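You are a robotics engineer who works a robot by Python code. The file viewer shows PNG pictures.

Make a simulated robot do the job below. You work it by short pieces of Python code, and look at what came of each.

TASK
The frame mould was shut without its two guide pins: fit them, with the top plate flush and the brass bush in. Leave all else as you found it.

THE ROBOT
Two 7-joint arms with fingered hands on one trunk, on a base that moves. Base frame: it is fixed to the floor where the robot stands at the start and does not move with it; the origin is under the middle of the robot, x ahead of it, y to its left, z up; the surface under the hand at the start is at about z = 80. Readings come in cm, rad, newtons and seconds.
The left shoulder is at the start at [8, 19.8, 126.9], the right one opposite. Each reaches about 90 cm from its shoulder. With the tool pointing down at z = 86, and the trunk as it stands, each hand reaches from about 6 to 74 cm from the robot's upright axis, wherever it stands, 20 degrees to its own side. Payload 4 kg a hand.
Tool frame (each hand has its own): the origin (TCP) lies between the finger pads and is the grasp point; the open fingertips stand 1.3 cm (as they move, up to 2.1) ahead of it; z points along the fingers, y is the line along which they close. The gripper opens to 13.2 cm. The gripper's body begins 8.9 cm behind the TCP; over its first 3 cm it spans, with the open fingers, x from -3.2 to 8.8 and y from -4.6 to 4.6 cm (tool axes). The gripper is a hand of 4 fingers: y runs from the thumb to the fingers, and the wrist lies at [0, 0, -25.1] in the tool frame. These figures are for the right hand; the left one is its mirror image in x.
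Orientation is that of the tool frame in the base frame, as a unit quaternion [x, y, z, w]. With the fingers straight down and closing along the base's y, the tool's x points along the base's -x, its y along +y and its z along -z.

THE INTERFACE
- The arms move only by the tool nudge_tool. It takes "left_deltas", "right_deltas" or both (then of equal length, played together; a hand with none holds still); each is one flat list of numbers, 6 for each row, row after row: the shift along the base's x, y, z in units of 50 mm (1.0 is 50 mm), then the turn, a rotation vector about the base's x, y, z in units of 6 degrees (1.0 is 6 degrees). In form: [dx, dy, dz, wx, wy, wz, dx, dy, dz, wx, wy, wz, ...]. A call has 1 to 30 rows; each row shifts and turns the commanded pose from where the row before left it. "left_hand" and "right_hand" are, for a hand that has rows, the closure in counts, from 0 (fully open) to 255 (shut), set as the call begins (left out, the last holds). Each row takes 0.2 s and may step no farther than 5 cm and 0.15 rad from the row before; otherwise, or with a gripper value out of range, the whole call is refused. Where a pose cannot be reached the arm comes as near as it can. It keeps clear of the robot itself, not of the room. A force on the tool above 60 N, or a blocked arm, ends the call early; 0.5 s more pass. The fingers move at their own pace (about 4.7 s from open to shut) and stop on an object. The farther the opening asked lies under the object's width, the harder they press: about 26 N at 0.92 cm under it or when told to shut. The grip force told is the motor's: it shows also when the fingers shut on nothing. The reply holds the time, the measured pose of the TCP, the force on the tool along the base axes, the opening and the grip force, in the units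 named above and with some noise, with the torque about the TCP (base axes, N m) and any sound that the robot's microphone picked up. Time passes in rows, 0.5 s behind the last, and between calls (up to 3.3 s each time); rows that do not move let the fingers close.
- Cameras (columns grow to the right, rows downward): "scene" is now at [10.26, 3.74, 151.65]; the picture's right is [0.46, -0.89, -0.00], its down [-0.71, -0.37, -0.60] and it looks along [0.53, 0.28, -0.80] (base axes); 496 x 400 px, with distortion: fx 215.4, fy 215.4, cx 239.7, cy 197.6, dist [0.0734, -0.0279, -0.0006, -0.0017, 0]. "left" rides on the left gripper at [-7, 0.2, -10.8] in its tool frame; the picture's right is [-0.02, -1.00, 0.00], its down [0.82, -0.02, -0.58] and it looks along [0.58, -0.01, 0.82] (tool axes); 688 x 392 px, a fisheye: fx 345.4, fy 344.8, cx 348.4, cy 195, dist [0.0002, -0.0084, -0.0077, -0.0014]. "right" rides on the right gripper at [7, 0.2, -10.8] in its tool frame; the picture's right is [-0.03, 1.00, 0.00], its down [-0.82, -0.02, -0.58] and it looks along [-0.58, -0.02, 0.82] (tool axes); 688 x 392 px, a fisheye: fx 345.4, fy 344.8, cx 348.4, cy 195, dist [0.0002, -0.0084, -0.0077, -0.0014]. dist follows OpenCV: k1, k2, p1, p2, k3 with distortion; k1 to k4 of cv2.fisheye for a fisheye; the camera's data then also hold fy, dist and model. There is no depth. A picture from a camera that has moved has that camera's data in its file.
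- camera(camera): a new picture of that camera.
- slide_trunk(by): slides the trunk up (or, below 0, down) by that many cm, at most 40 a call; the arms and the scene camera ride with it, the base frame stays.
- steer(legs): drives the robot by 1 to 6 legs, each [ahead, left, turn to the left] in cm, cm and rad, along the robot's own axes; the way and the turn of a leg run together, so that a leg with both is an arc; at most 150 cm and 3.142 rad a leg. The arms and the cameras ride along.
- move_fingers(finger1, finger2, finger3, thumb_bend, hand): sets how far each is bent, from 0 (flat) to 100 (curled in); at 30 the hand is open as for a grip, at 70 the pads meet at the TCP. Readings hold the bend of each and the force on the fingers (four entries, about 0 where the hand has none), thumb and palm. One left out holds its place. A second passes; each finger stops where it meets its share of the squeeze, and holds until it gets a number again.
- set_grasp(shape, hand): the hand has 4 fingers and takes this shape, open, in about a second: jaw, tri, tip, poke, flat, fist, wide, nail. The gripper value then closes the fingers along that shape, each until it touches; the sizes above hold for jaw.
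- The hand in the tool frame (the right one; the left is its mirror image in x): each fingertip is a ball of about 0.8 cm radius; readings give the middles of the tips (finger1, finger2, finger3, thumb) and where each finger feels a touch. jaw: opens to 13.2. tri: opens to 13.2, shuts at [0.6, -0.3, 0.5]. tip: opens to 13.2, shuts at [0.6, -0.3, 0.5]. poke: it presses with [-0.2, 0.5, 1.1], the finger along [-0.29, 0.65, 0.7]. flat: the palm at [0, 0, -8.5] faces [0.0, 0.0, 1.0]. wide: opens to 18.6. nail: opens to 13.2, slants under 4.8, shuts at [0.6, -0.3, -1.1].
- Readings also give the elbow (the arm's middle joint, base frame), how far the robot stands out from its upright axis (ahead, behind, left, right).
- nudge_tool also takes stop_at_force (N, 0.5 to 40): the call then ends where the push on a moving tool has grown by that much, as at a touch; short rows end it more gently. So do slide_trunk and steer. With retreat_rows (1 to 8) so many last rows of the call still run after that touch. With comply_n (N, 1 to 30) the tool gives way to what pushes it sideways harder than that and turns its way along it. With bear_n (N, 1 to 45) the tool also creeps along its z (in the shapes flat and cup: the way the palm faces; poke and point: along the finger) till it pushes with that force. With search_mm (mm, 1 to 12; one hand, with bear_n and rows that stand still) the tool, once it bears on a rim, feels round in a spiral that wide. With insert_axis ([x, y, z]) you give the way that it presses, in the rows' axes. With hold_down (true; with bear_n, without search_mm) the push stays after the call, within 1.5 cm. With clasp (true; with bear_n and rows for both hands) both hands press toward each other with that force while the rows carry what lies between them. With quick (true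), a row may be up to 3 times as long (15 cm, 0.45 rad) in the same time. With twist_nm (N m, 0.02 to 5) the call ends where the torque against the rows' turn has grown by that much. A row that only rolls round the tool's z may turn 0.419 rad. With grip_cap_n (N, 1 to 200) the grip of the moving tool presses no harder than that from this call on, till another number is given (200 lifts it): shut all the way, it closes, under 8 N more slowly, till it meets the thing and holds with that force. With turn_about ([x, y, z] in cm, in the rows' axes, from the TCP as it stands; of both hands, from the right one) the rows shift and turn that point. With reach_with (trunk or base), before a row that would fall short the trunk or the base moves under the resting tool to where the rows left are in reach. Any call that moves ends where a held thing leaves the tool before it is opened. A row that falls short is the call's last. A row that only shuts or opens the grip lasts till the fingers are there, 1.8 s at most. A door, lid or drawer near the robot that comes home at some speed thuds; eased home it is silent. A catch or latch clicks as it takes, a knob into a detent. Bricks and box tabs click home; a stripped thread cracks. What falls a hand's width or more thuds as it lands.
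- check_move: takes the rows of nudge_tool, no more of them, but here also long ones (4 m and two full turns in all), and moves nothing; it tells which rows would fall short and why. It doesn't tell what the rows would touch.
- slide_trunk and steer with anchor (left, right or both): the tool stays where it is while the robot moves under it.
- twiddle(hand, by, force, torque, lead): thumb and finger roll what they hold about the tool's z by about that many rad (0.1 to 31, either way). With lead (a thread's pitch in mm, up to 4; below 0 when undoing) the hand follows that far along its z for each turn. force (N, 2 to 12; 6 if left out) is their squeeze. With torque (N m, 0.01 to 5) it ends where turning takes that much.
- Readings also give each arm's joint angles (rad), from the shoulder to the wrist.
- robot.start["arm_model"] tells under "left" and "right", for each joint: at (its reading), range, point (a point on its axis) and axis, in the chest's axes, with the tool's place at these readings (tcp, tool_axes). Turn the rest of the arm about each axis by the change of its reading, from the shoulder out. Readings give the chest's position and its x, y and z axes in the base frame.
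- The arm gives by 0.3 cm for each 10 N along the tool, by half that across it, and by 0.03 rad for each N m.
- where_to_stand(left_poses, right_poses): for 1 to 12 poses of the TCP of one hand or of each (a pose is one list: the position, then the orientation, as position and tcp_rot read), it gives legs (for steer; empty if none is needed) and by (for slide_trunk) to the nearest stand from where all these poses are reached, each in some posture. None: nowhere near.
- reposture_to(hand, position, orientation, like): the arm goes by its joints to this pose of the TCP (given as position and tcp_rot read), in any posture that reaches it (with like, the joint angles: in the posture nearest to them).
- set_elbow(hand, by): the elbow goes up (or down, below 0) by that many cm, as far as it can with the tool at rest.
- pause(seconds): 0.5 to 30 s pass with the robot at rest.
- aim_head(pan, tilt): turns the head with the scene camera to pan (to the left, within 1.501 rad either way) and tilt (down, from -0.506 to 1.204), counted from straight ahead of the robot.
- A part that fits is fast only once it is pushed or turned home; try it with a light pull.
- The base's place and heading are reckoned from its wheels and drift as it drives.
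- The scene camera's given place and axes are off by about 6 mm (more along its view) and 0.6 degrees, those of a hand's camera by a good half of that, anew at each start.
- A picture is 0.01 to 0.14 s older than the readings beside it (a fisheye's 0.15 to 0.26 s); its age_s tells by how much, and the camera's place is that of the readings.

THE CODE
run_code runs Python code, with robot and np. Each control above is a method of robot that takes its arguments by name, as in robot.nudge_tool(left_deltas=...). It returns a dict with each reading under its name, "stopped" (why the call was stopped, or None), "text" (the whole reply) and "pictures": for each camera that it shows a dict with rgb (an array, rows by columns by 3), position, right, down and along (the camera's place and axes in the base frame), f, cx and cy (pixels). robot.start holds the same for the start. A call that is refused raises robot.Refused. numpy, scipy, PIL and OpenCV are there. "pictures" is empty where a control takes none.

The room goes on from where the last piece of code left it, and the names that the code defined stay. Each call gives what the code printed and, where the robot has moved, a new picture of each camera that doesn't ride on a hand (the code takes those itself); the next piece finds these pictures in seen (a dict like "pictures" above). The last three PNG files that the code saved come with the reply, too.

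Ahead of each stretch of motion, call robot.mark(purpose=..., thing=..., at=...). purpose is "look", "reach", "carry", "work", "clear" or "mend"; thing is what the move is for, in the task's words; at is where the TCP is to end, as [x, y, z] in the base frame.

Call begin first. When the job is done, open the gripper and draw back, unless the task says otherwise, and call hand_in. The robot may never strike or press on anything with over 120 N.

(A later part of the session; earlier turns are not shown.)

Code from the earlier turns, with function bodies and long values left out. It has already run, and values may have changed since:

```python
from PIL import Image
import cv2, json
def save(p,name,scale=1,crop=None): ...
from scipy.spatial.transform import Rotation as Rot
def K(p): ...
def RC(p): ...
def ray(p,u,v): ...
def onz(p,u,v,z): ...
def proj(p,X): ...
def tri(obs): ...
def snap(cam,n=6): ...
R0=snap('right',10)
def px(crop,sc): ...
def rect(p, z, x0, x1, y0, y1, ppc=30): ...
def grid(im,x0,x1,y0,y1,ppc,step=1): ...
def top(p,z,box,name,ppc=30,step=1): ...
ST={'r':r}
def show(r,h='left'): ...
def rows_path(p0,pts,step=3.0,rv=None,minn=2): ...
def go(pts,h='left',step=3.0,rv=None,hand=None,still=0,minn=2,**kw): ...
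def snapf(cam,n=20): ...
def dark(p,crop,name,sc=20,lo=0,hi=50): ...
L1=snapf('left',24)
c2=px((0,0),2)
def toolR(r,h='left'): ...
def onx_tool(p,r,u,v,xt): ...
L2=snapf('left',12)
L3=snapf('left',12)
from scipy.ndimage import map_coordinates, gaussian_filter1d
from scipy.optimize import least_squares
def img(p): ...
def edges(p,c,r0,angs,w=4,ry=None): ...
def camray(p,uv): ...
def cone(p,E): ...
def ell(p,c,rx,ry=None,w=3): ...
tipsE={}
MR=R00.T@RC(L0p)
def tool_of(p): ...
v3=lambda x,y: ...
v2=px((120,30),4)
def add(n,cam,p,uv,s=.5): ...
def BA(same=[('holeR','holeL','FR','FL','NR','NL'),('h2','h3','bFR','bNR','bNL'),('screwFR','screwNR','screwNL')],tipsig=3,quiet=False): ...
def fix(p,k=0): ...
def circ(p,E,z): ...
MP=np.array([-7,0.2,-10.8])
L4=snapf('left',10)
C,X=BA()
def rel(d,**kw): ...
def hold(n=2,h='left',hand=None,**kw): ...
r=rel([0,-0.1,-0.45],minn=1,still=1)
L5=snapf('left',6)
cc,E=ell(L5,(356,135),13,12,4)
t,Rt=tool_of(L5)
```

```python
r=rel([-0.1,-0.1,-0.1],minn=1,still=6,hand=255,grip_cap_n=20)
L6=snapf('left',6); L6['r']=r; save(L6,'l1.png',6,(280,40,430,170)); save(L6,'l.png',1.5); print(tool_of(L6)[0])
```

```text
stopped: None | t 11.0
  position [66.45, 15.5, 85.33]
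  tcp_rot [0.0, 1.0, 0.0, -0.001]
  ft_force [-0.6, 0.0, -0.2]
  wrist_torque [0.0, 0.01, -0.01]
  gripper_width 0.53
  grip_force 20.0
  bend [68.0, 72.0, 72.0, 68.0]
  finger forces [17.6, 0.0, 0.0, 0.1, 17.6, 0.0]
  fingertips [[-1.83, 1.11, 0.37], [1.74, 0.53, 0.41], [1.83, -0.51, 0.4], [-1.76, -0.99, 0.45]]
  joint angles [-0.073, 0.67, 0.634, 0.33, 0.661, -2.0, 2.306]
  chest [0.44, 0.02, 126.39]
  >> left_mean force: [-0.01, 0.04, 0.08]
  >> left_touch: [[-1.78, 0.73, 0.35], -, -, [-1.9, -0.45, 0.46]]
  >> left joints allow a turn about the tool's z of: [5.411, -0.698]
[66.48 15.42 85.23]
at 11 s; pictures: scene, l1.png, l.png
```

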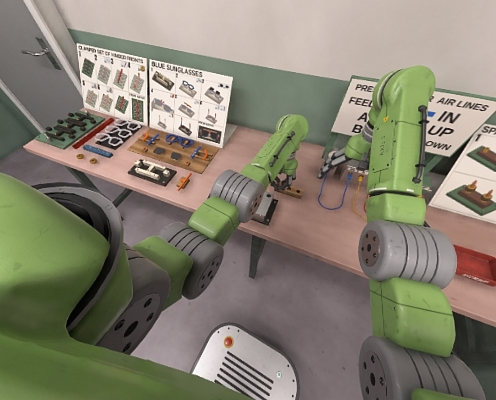

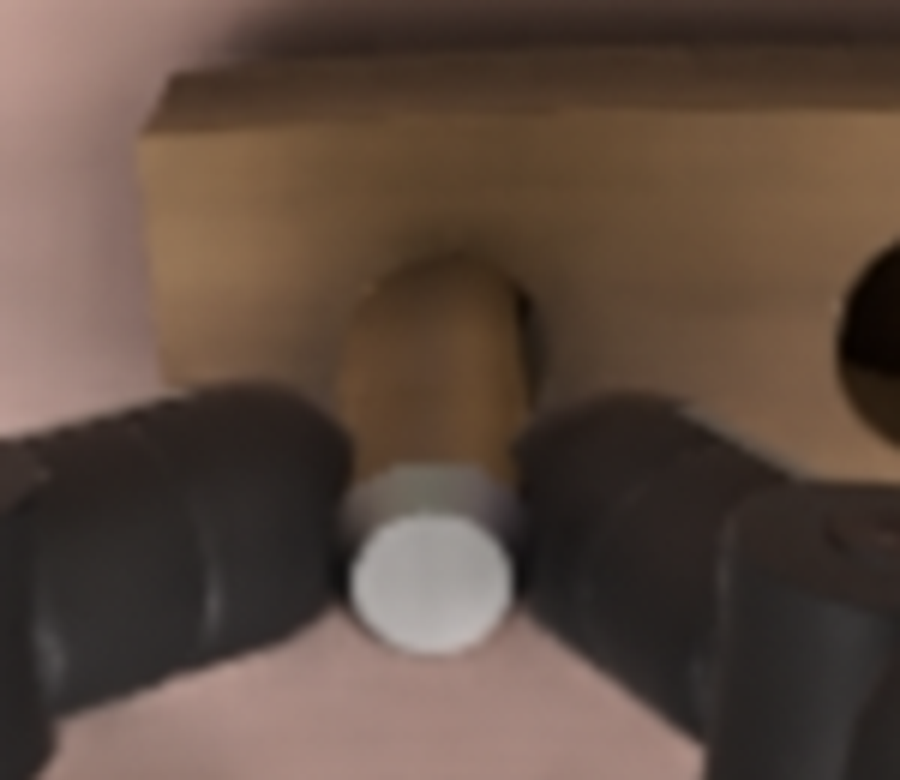

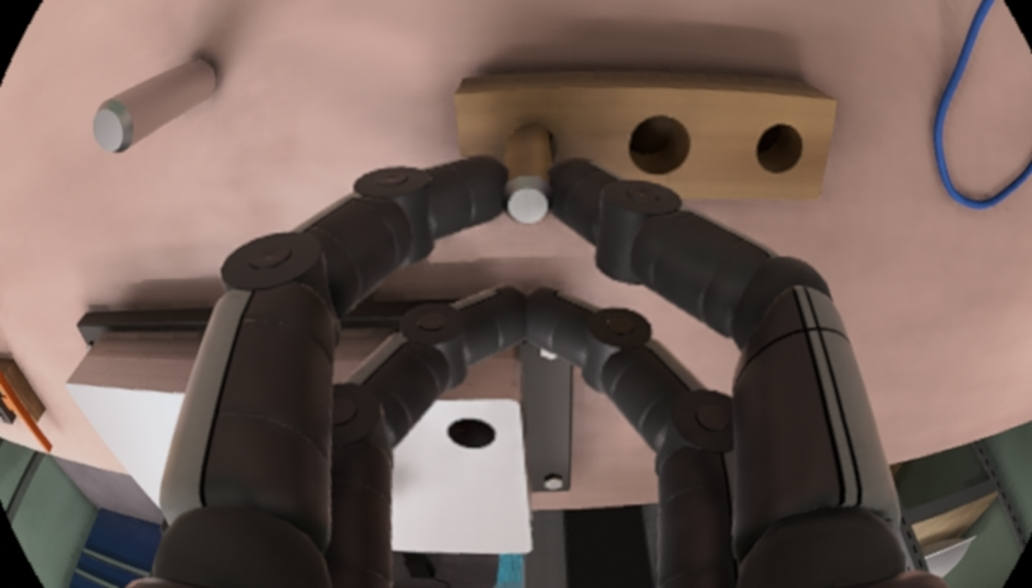

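```python
robot.mark(purpose='carry',thing='thin guide pin',at=[48.8,34.1,86.5])
r=rel([0,0,7.0],step=1.6,still=1)
L7=snapf('left',10); L7['r']=r; save(L7,'l1.png',8,(280,40,430,170)); save(L7,'l.png',1.5); print(tool_of(L7)[0])
R7=snapf('right',10); save(R7,'r.png',5,(480,80,688,260))
```

```text
stopped: None | t 12.7
  position [66.37, 15.59, 92.4]
  tcp_rot [0.0, 1.0, 0.0, -0.001]
  ft_force [-0.5, 0.2, -0.3]
  wrist_torque [-0.01, 0.0, 0.01]
  gripper_width 0.53
  grip_force 20.1
  bend [68.0, 72.0, 72.0, 68.0]
  finger forces [17.7, 0.0, 0.0, 0.0, 17.7, 0.1]
  fingertips [[-1.83, 1.11, 0.37], [1.74, 0.53, 0.41], [1.83, -0.51, 0.4], [-1.76, -0.99, 0.45]]
  joint angles [-0.075, 0.677, 0.829, 0.246, 0.763, -2.178, 2.409]
  chest [0.44, 0.02, 126.39]
  >> left_touch: [[-1.77, 0.71, 0.42], -, -, [-1.9, -0.5, 0.49]]
  >> left joints allow a turn about the tool's z of: [5.585, -0.524]
[66.45 15.33 92.44]
at 13 s; pictures: scene, l1.png, l.png, r.png
```

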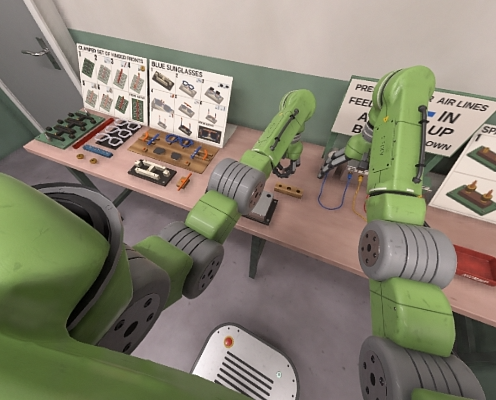

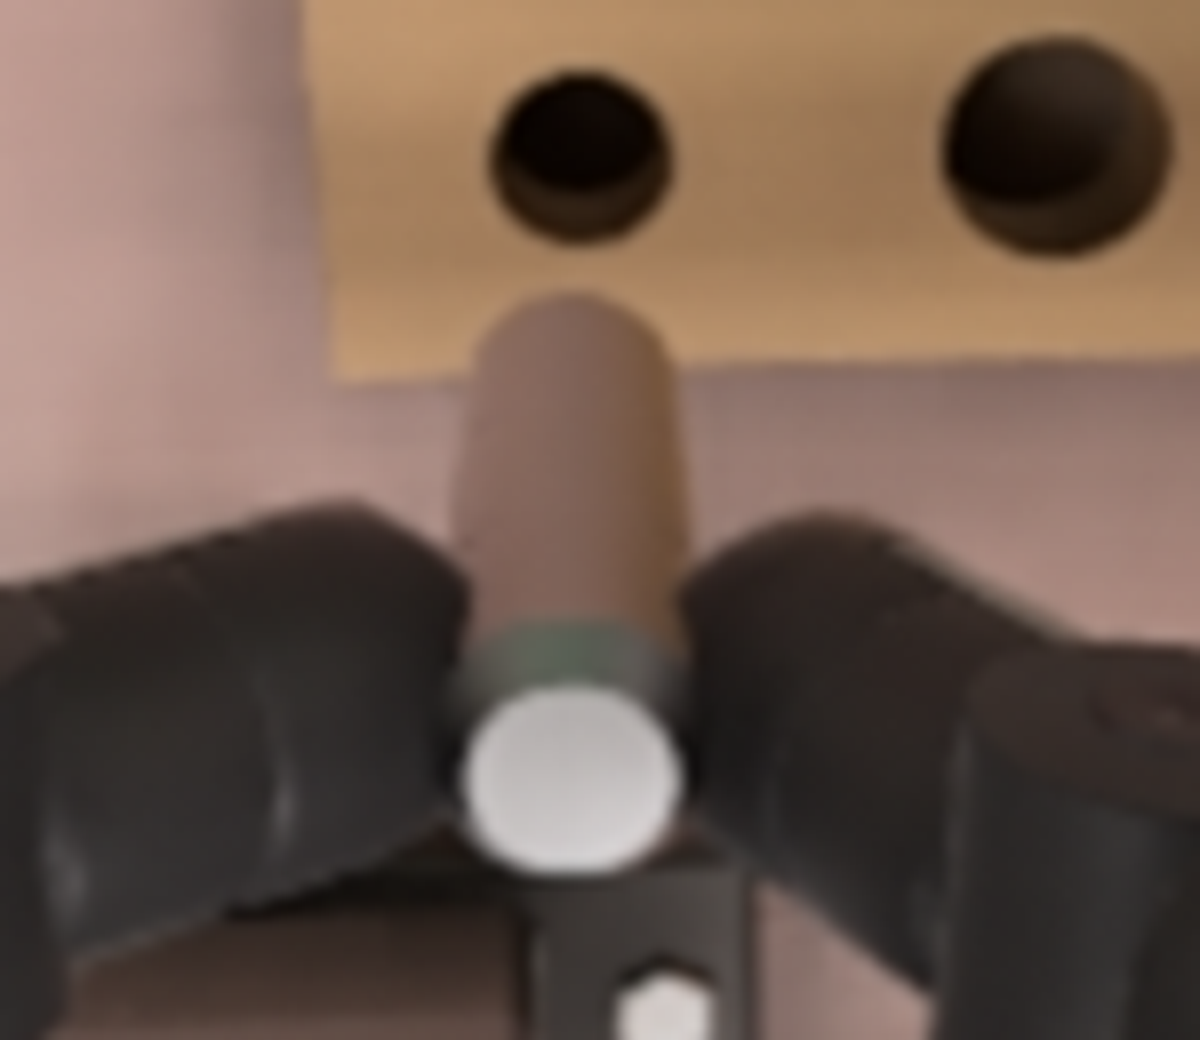

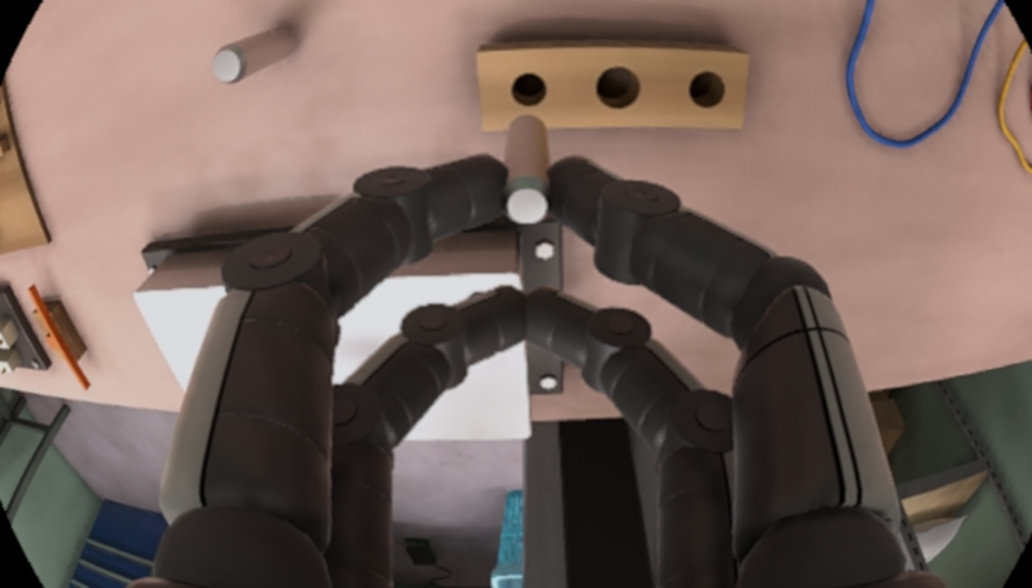

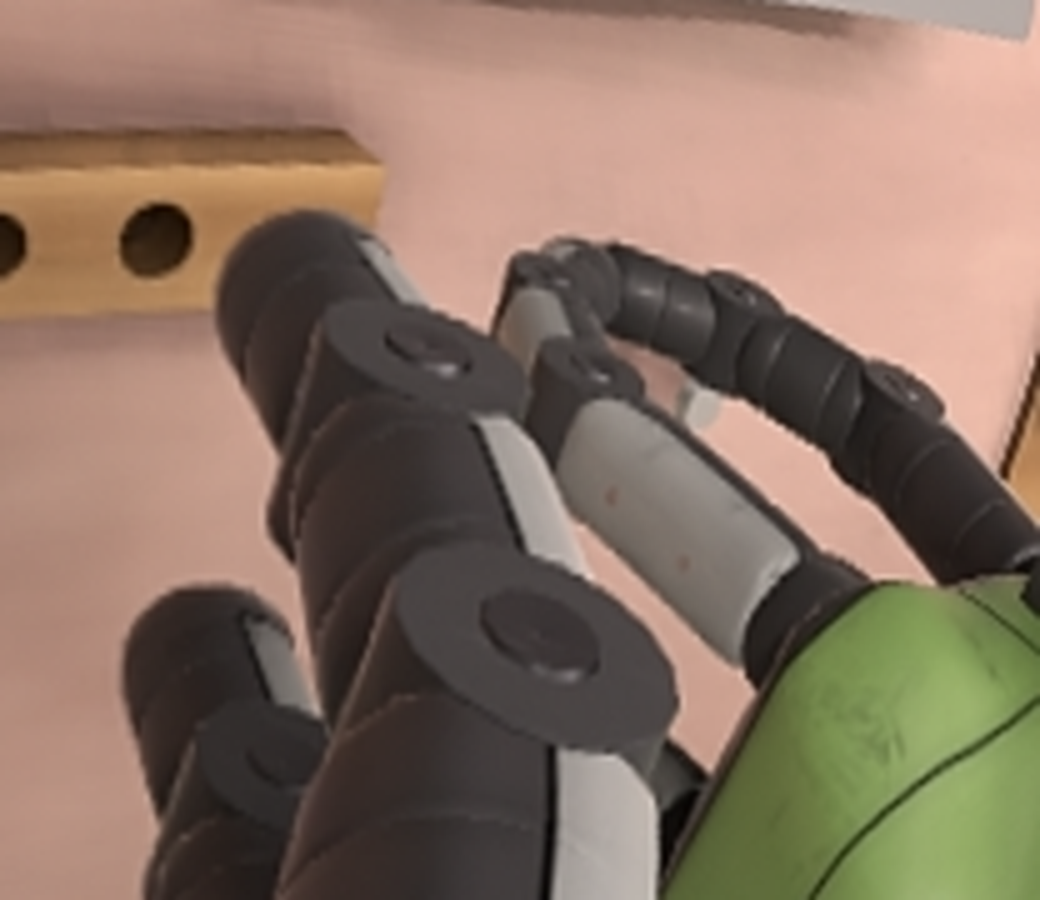

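```python
def toolcam(p):
    q=dict(p); q['position']=MP+MR@C[0,:3]; Rn=MR@Rot.from_rotvec(C[0,3:]).as_matrix(); q['right'],q['down'],q['along']=Rn.T; return q
def circ_fixed(p,E,z,dia):
    W=np.array([onz(p,*e,z)[:2] for e in E]); c0=circ(p,E,z)[0]
    s=least_squares(lambda c:np.linalg.norm(W-c,axis=1)-dia/2,c0,loss='soft_l1',f_scale=.02); return s.x,np.std(s.fun)
w8=px((280,40),8)
T7=toolcam(L7)
cc,E=ell(L7,w8(572,780),13.5,12,2.5); print(cc)
for z in (0,-.2,-.35,-.5): print(z,circ(T7,E,z))
Eb=edges(L7,w8(572,378),12.3,np.arange(190,351,8),2.5,11)
for z in (4.2,4.5,4.8): print(z,circ(T7,Eb,z),circ_fixed(T7,Eb,z,1.1))
c1,E1=ell(L7,w8(582,156),11.5,11,2.5); print('h1',circ(fix(L7),E1,X['h2'][2]))
c1,E1=ell(L7,w8(1056,146),14.5,14,2.5); print('h2',circ(fix(L7),E1,X['h2'][2]))
# pin A length
for p in (L3,L4): print(proj(fix(p),[[*X['pinA'][:2],z] for z in (80.5,80.2,80,79.8)]))
def overlay(p,polys,crop,sc,name):
    im=cv2.resize(p['rgb'][crop[1]:crop[3],crop[0]:crop[2]],None,fx=sc,fy=sc,interpolation=cv2.INTER_CUBIC)
    for pts in polys:
        for q in proj(p,pts): cv2.circle(im,tuple(((q+.5-crop[:2])*sc).astype(int)),1,(0,255,0),-1)
    Image.fromarray(im).save(name)
def ring(c,d,n=36): t=np.linspace(0,2*np.pi,n,endpoint=False); return np.array(c)+np.c_[np.cos(t),np.sin(t),0*t]*d/2
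overlay(fix(L4),[ring(X['pinA']-[0,0,.2],1.48),ring(X['pinA']-[0,0,4.8],1.48)],(60,20,170,110),9,'o.png')
```

```text
[350.91 137.15]
0 (array([-1.59,  0.08]), np.float64(0.9072820149287734))
-0.2 (array([-1.69,  0.08]), np.float64(0.8901773709571121))
-0.35 (array([-1.76,  0.08]), np.float64(0.8773488879783601))
-0.5 (array([-1.83,  0.08]), np.float64(0.8645204049996182))
4.2 (array([-1.99,  0.07]), np.float64(1.1595784576620995)) (array([-2.03,  0.07]), np.float64(0.010678979506116187))
4.5 (array([-1.9 ,  0.07]), np.float64(1.1830697689014735)) (array([-1.95,  0.07]), np.float64(0.013798712879980024))
4.8 (array([-1.8 ,  0.06]), np.float64(1.2065610801408355)) (array([-1.86,  0.07]), np.float64(0.017108785220428042))
h1 (array([68.38, 15.32]), np.float64(1.365126277212186))
h2 (array([68.67, 11.72]), np.float64(1.772156347618865))
[[172.42  34.64]
 [174.48  33.77]
 [175.83  33.2 ]
 [177.17  32.64]]
[[134.46  54.06]
 [137.36  52.62]
 [139.26  51.68]
 [141.12  50.76]]
at 13 s; pictures: o.png
```

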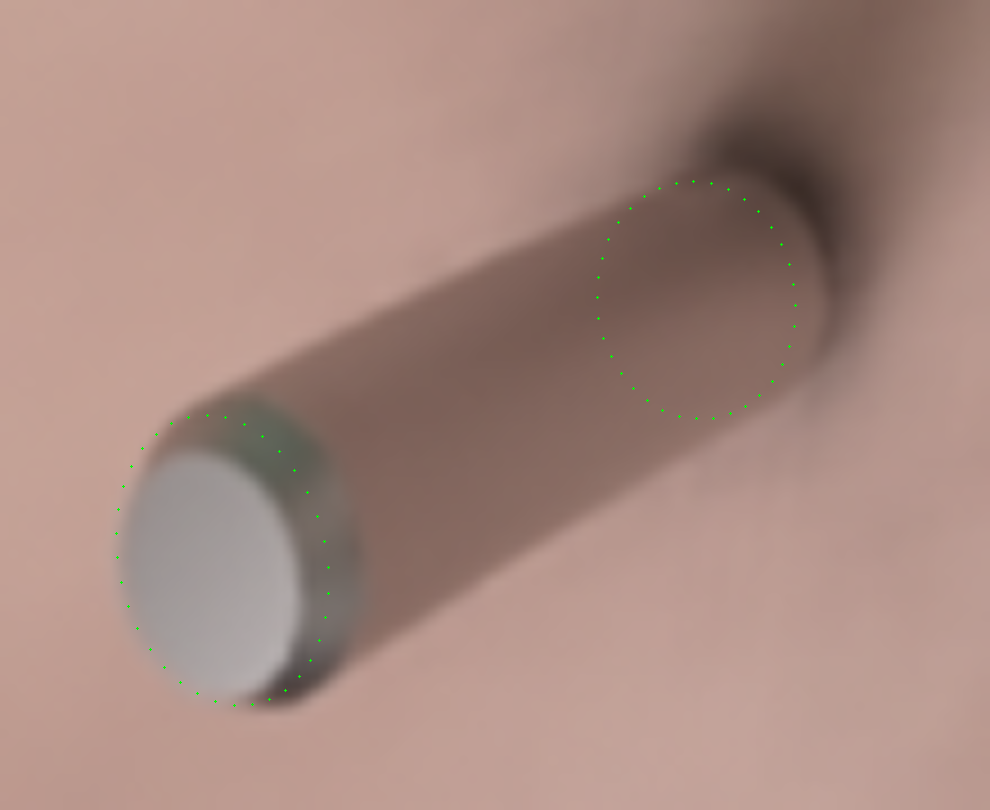

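```python
def radial(p,c,z,rs,angs):
    I=img(p).mean(2); out=[]
    for rr in rs:
        q=proj(p,np.c_[c[0]+rr*np.cos(angs),c[1]+rr*np.sin(angs),np.full(len(angs),z)]); out.append(map_coordinates(I,[q[:,1],q[:,0]],order=3,mode='nearest').mean())
    return np.array(out)
ang=np.radians(np.r_[60:121:6,240:301:6])
zt=X['holeR'][2]
for nm,p,k in [('R2',L2,'holeR L2'),('R3',L3,'holeR L3'),('R4',L4,'holeR L4'),('L1',L1,'holeL L1')]:
    c0,d0=circ(fix(p),tipsE[k][1],zt); rs=np.round(d0/2,1)+np.arange(-.15,.16,.025); print(nm,c0,round(d0,3)); print(np.round(rs*2,2)); print(radial(fix(p),c0,zt,rs,ang).round())
print('R0',circ(fix(R0,1),tipsE['holeR R0'][1],zt),circ(fix(R0,1),tipsE['h2 R0'][1],X['h2'][2]))
# pin A width profile
for p in (L3,L4,L7):
    q=fix(p); c0=X['pinA']; d=c0-q['position']; n=np.cross(d,[0,0,1]); n/=np.linalg.norm(n)
    ss=np.arange(-1.2,1.2,.01); I=img(p).mean(2); pr=0
    for dz in np.arange(.8,3.5,.1):
        uv=proj(q,c0-[0,0,dz]+ss[:,None]*n); pr=pr+map_coordinates(I,[uv[:,1],uv[:,0]],order=1)
    g=gaussian_filter1d(pr,3,order=1); print('pinA',ss[g[:80].argmin()],ss[160+g[160:].argmax()],ss[160+g[160:].argmax()]-ss[g[:80].argmin()])
dark(L2,(410,70,452,110),'d.png',18,3,60); dark(L5,(292,270,342,305),'d2.png',18,3,80)
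```

```text
R2 [59.59 17.  ] 1.586
[1.3  1.35 1.4  1.45 1.5  1.55 1.6  1.65 1.7  1.75 1.8  1.85 1.9 ]
[ 27.  27.  32.  43.  62.  88. 116. 144. 168. 187. 198. 204. 206.]
R3 [59.52 17.13] 1.593
[1.3  1.35 1.4  1.45 1.5  1.55 1.6  1.65 1.7  1.75 1.8  1.85 1.9 ]
[ 16.  18.  25.  39.  60.  86. 114. 142. 167. 186. 199. 207. 211.]
R4 [59.73 17.04] 1.574
[1.3  1.35 1.4  1.45 1.5  1.55 1.6  1.65 1.7  1.75 1.8  1.85 1.9 ]
[ 15.  17.  24.  38.  60.  87. 118. 146. 169. 185. 194. 197. 198.]
L1 [50.53 34.11] 1.211
[0.9  0.95 1.   1.05 1.1  1.15 1.2  1.25 1.3  1.35 1.4  1.45 1.5 ]
[ 14.  14.  16.  22.  35.  55.  79. 104. 125. 141. 149. 152. 153.]
R0 (array([59.61, 17.1 ]), np.float64(1.6147827232500311)) (array([68.7 , 11.77]), np.float64(1.7448960282381016))
pinA -0.7399999999999995 0.8500000000000016 1.5900000000000012
pinA -0.8299999999999996 0.7700000000000018 1.6000000000000014
pinA -0.8199999999999996 0.7700000000000018 1.5900000000000014
at 13 s; pictures: d.png, d2.png
```

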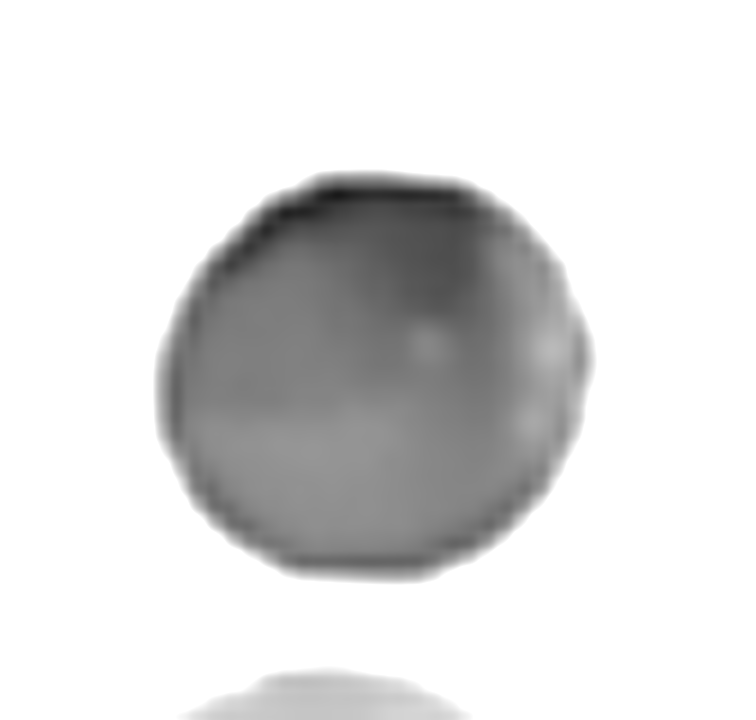

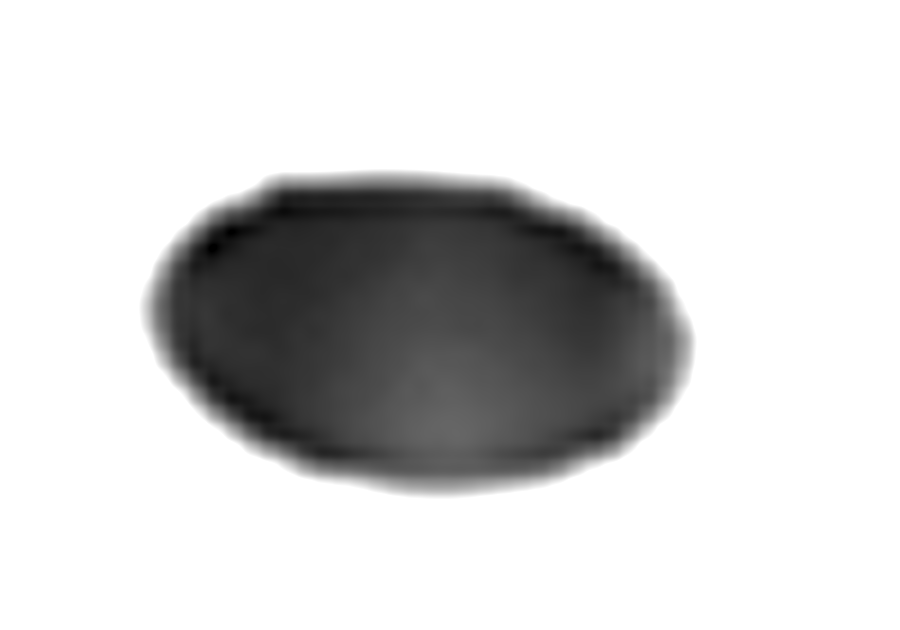

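```python
q=fix(L4); T_=onz(q,*w8(222,178),X['h2'][2])
for z in (80.2,80,79.8,79.6,79.4): print(z,onz(q,*w8(262,97),z)[:2]-T_[:2])
save(L7,'a.png',14,(135,5,215,65)); save(R0,'b.png',20,(585,128,635,172)); save(L5,'c.png',8,(270,180,400,310))
```

```text
80.2 [-0.01  0.01]
80 [-0.05  0.03]
79.8 [-0.09  0.05]
79.6 [-0.14  0.07]
79.4 [-0.18  0.09]
at 13 s; pictures: a.png, b.png, c.png
```

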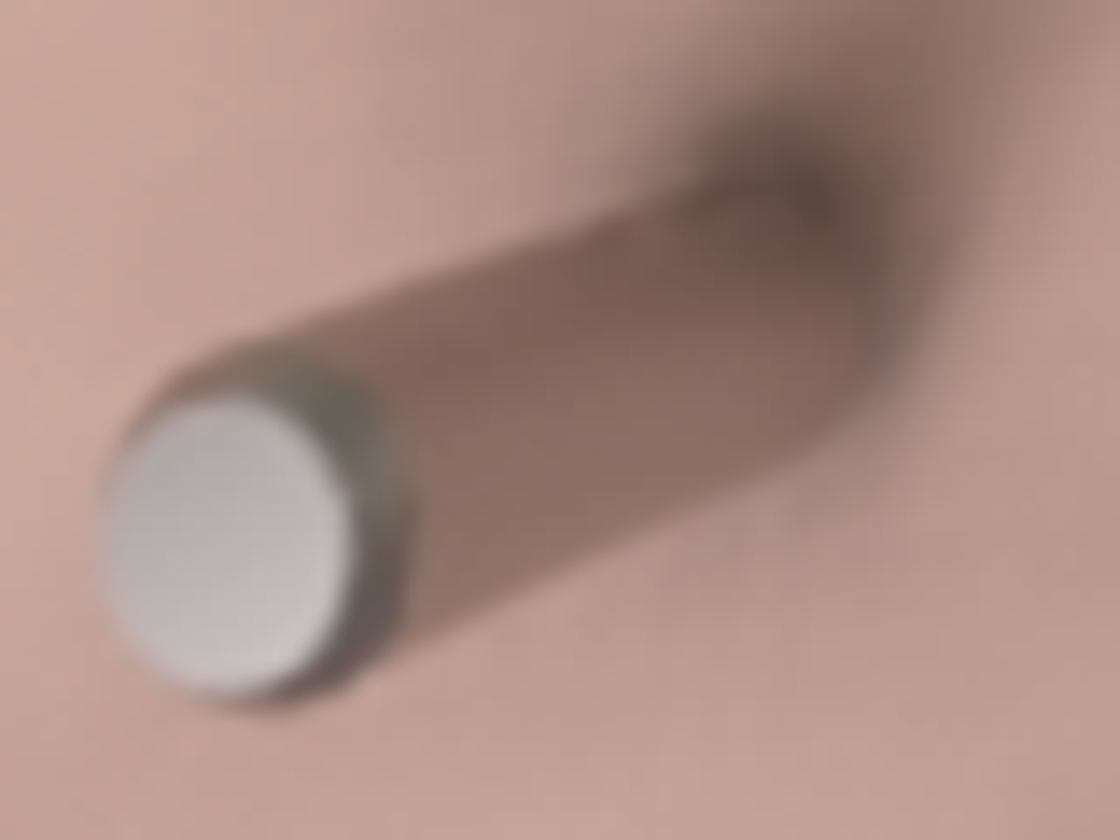

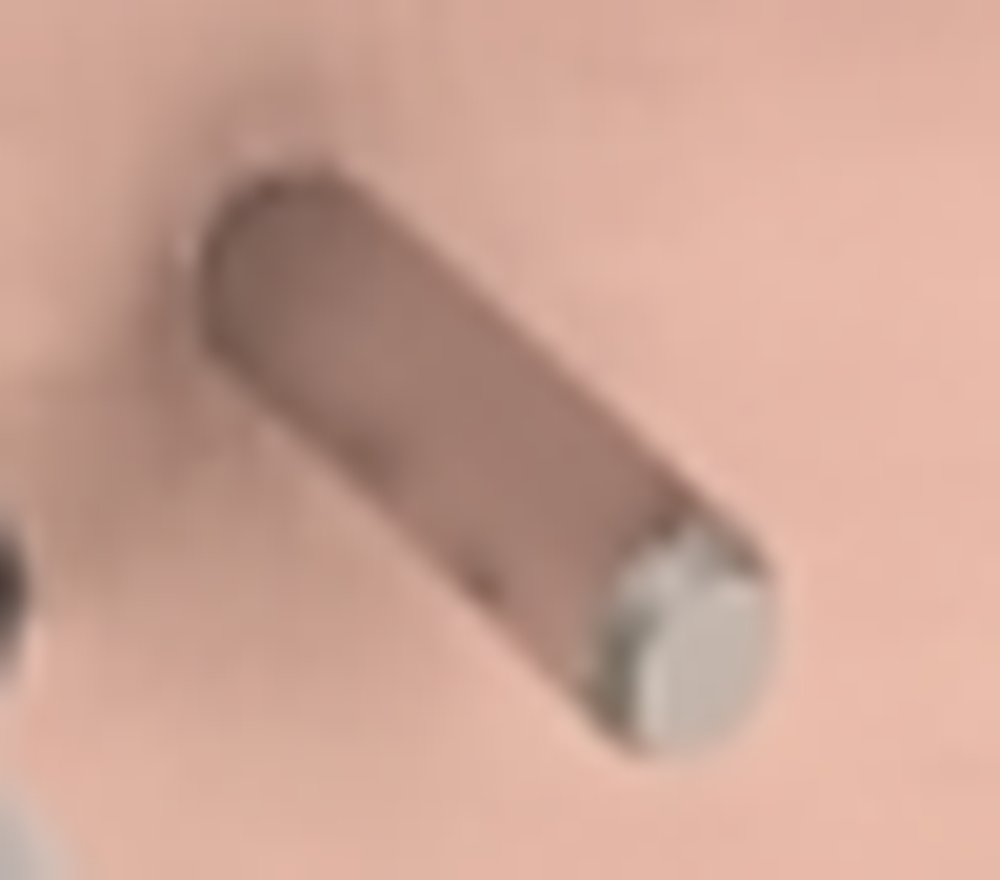

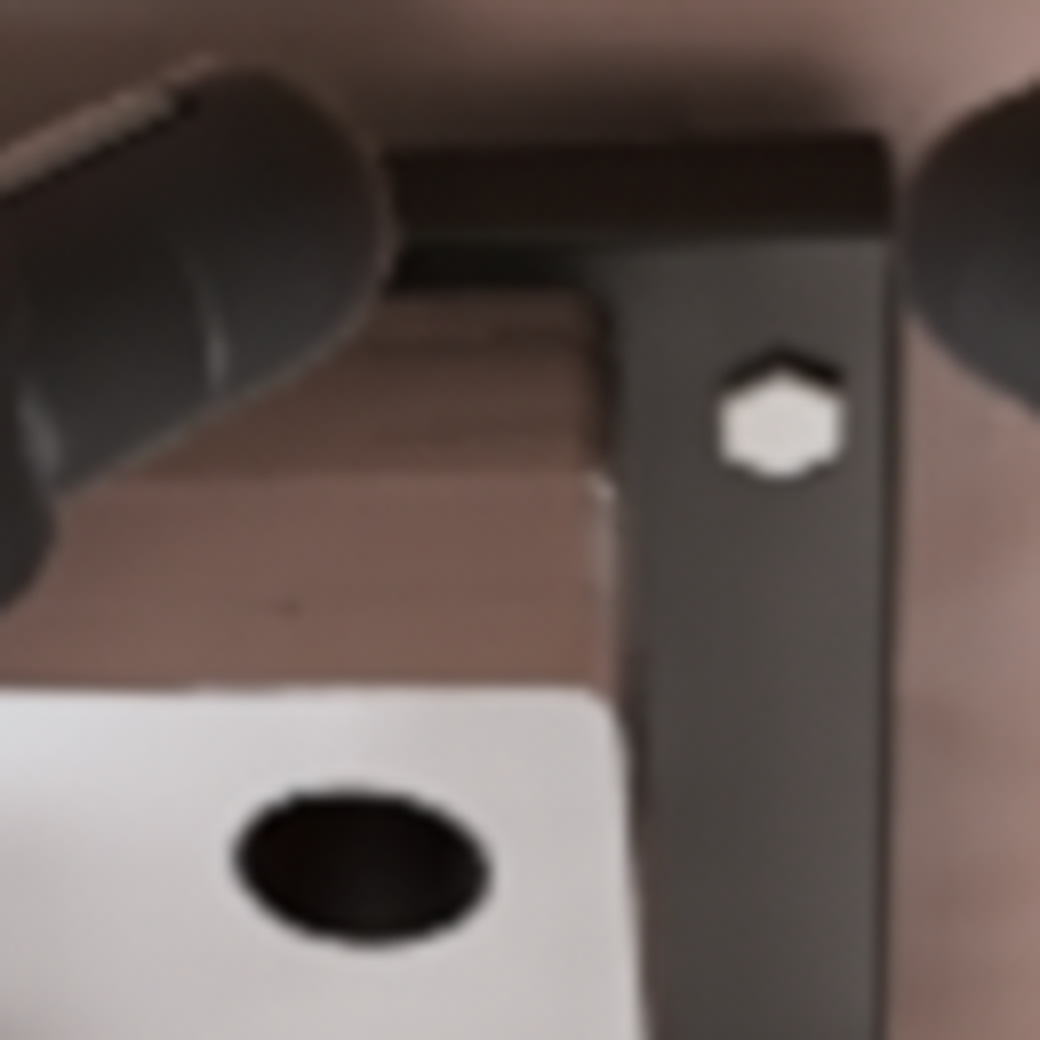

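```python
r=go([[62,20.3,95.0],[55,27.6,95.9],[51,31.7,95.5],[48.75,34.05,93.3]],step=3.0,still=2)
L8=snapf('left',10); L8['r']=r; save(L8,'l1.png',8,(280,30,430,160)); save(L8,'l.png',1.5); print(tool_of(L8)[0])
```

```text
stopped: stopped in row 10 (left hand): the held thing left the tool; the commanded pose is now the measured one | t 15.0
  position [50.84, 31.71, 95.2]
  tcp_rot [0.001, 1.0, -0.001, 0.001]
  ft_force [-0.7, 1.4, -0.3]
  wrist_torque [-0.01, 0.02, 0.0]
  gripper_width 0.0
  grip_force 9.3
  bend [70.0, 70.0, 70.0, 70.0]
  finger forces [0.0, 0.0, 0.0, 0.0, 0.0, 0.0]
  fingertips [[-1.8, 0.74, 0.6], [1.79, 0.71, 0.56], [1.77, -0.67, 0.55], [-1.78, -0.69, 0.62]]
  joint angles [0.276, -0.157, 1.688, 0.407, 0.997, -2.513, 2.288]
  chest [0.28, 0.12, 126.44]
  >> left joints allow a turn about the tool's z of: [5.585, -0.698]
  >> heard: thud
  >> stopped in row 10 (left hand): the held thing left the tool; the commanded pose is now the measured one
[50.77 31.8  95.23]
at 15 s; pictures: scene, l1.png, l.png
```

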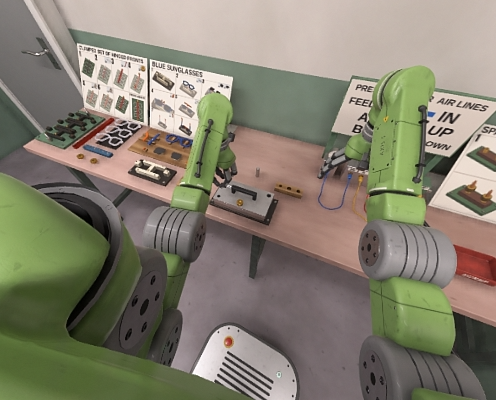

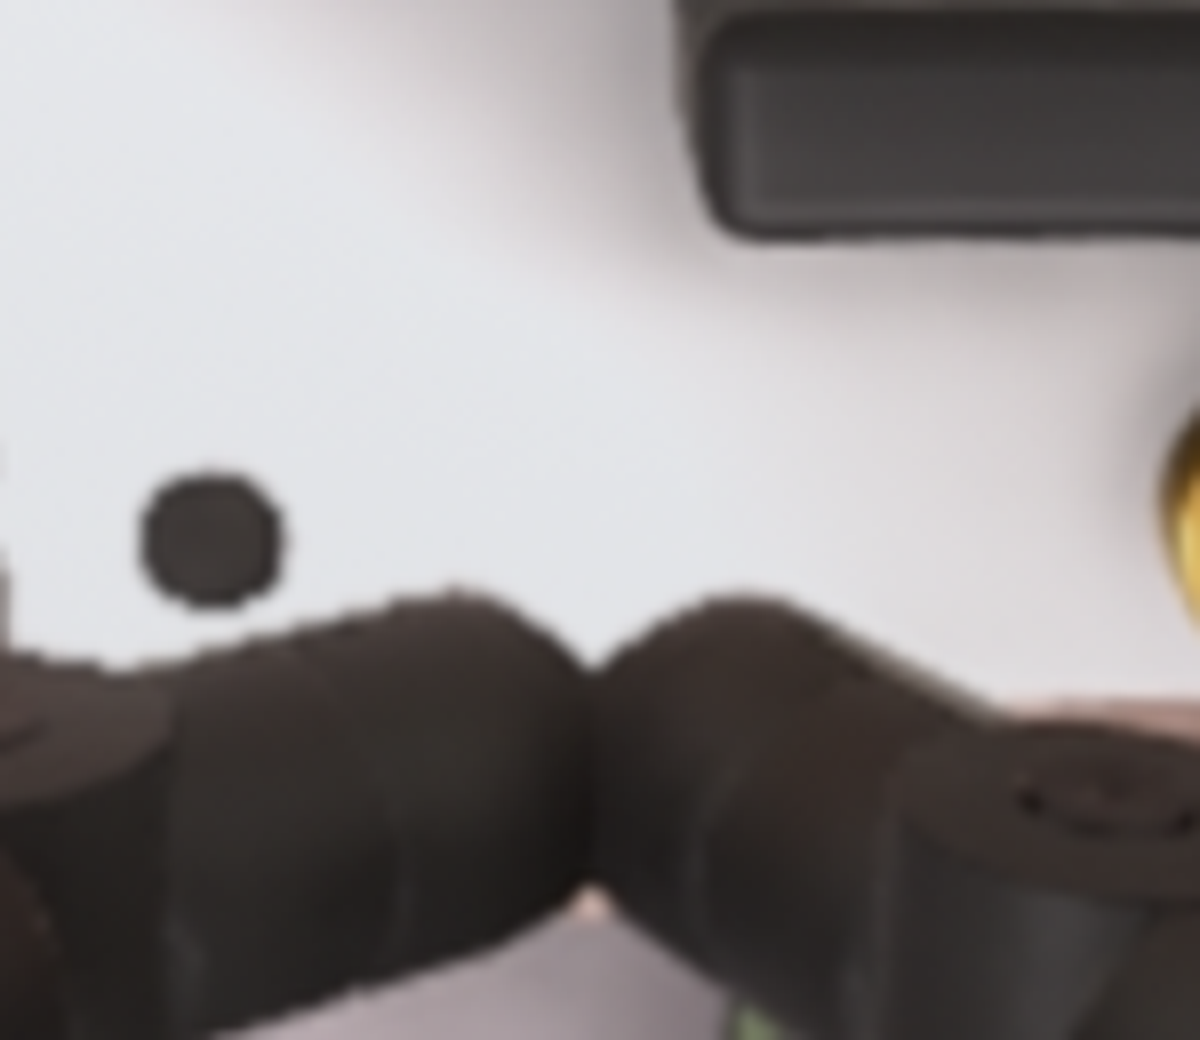

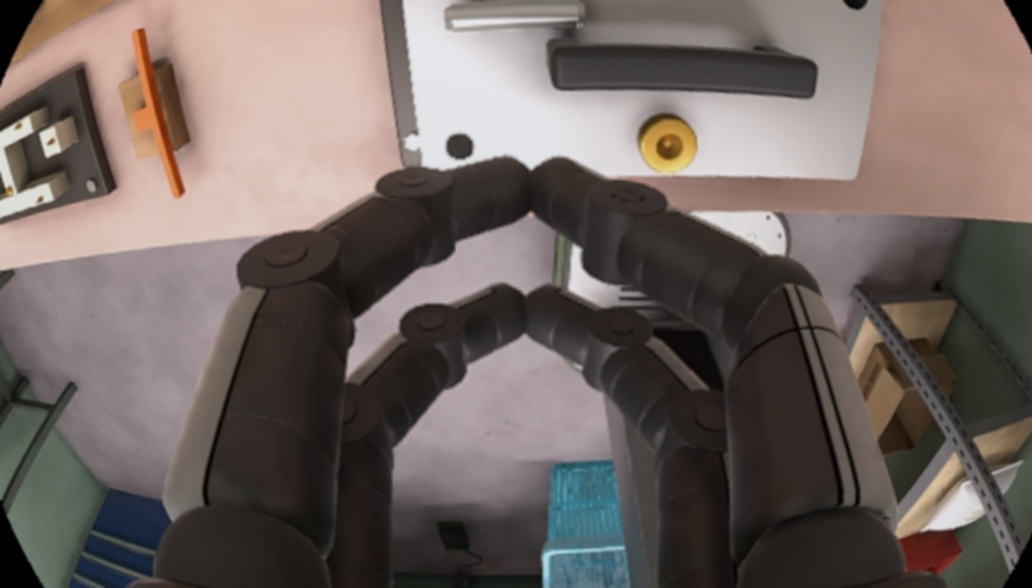

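```python
L9=snapf('left',8); S9=snapf('scene',10); R9=snapf('right',8)
save(L9,'l.png',2); save(S9,'s.png',8,(170,140,320,250)); save(R9,'r.png',4,(440,0,688,250))
```

```text
at 15 s; pictures: l.png, s.png, r.png
```

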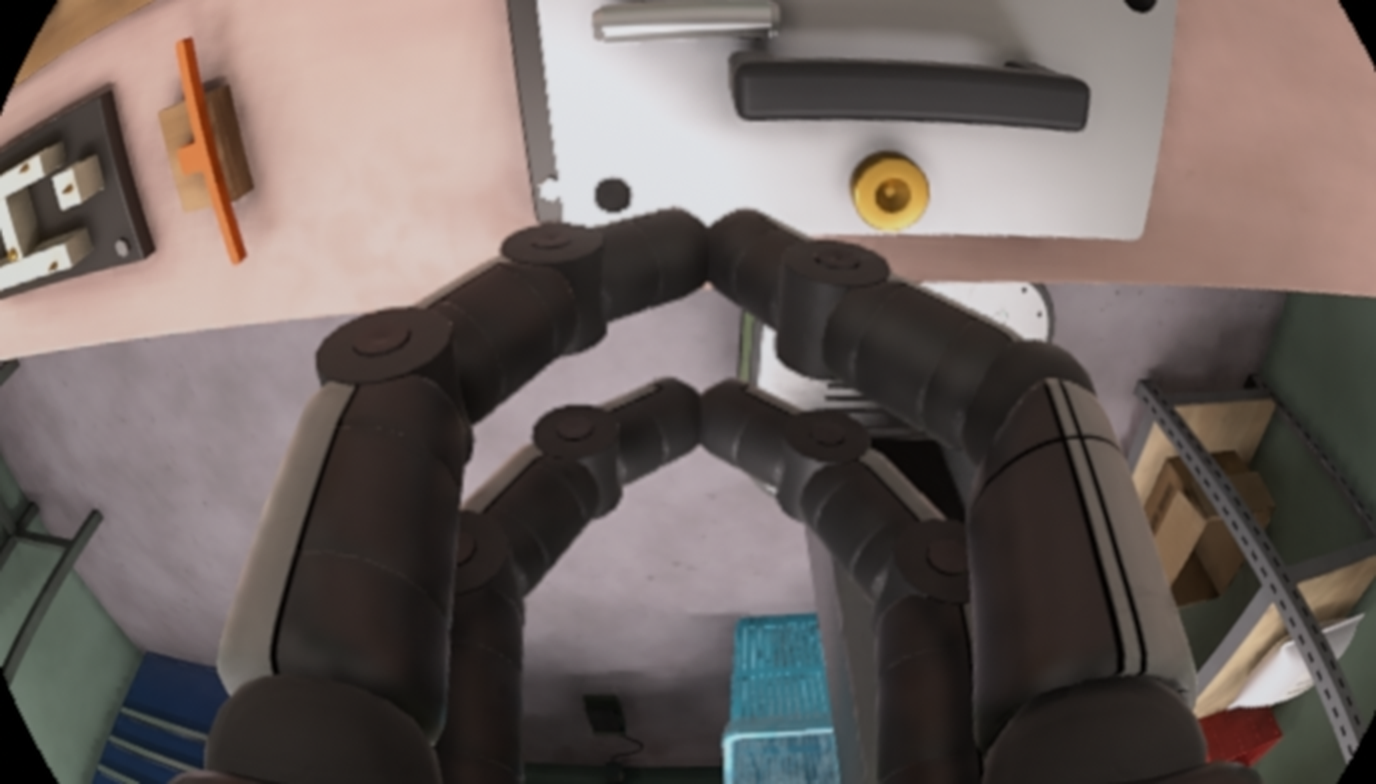

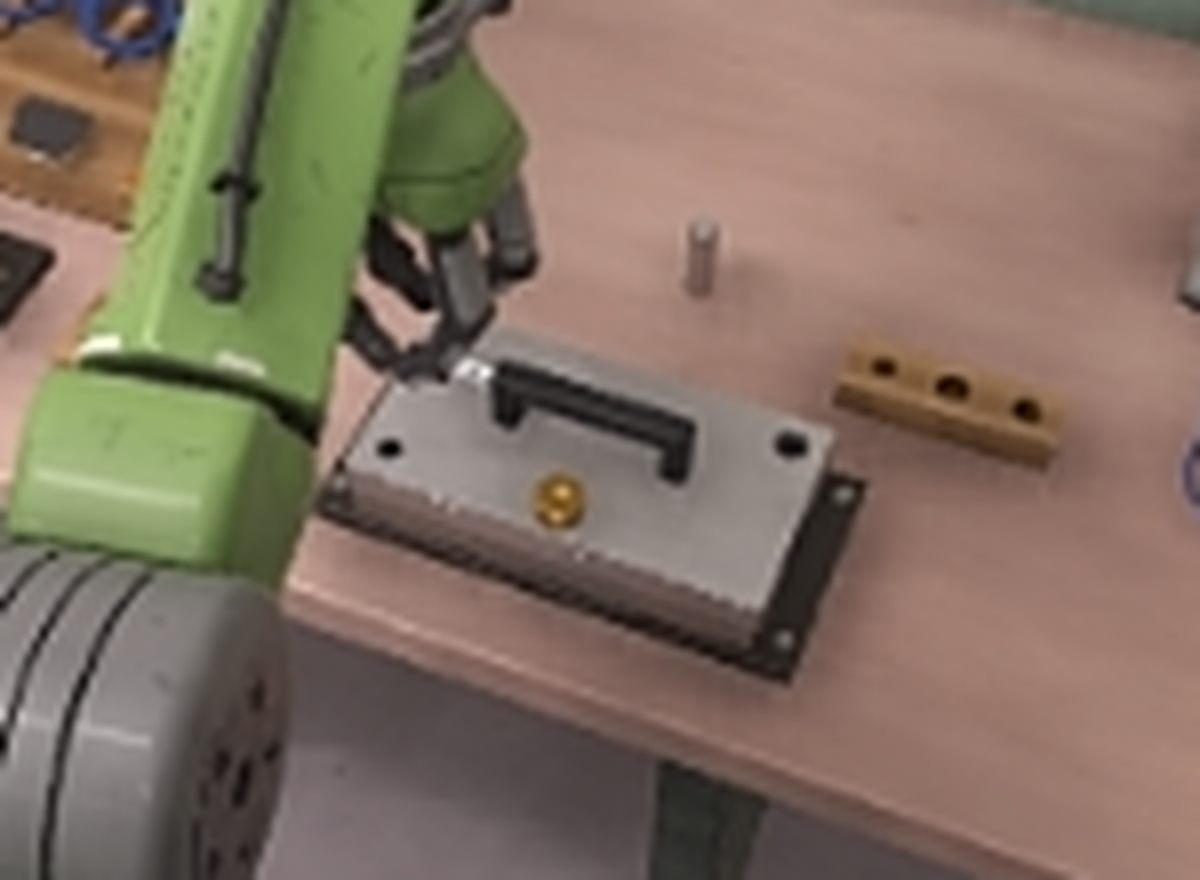

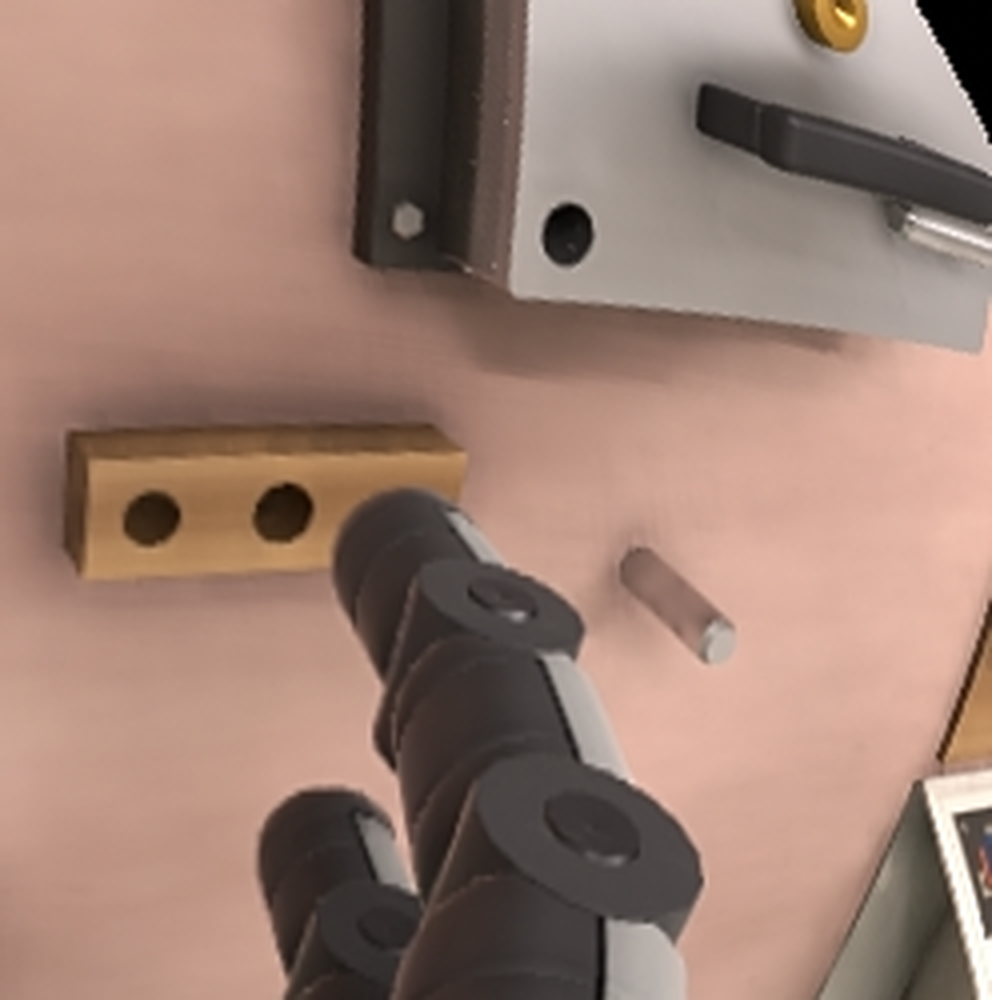

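```python
save(L9,'l.png',10,(280,0,410,70)); save(L9,'l2.png',5,(350,0,600,130))
print(np.abs(L9['f32']-L8['f32'])[:30,280:410].max(), L9['position'],L8['position'])
q9=fix(L9)
# handle top right end corners
print(tri([(q9,*c2(1087,128)),(fix(L2),*v2(998,633)),(fix(L3),*v3(778,1203))]))
print(tri([(q9,*c2(1089,90)),(fix(L2),*v2(998,560)),(fix(L3),*v3(780,1160))]))
for uv in [(594,24),(779,18)]: print(onz(q9,*c2(*uv),85.6))
cc,E=ell(L9,c2(613,195),9,8.6,2.5); print(circ(q9,E,85.0))
```

```text
5.900000000000006 [ 57.76  32.05 106.04] [ 57.76  32.05 106.04]
(array([54.39, 20.76, 88.13]), [0.18, 0.28, 0.2])
(array([55.44, 20.73, 87.89]), [0.22, 0.25, 0.27])
[55.74 34.98 85.6 ]
[56.03 29.77 85.6 ]
(array([50.19, 34.6 ]), np.float64(1.170509114313191))
at 15 s; pictures: l.png, l2.png
```

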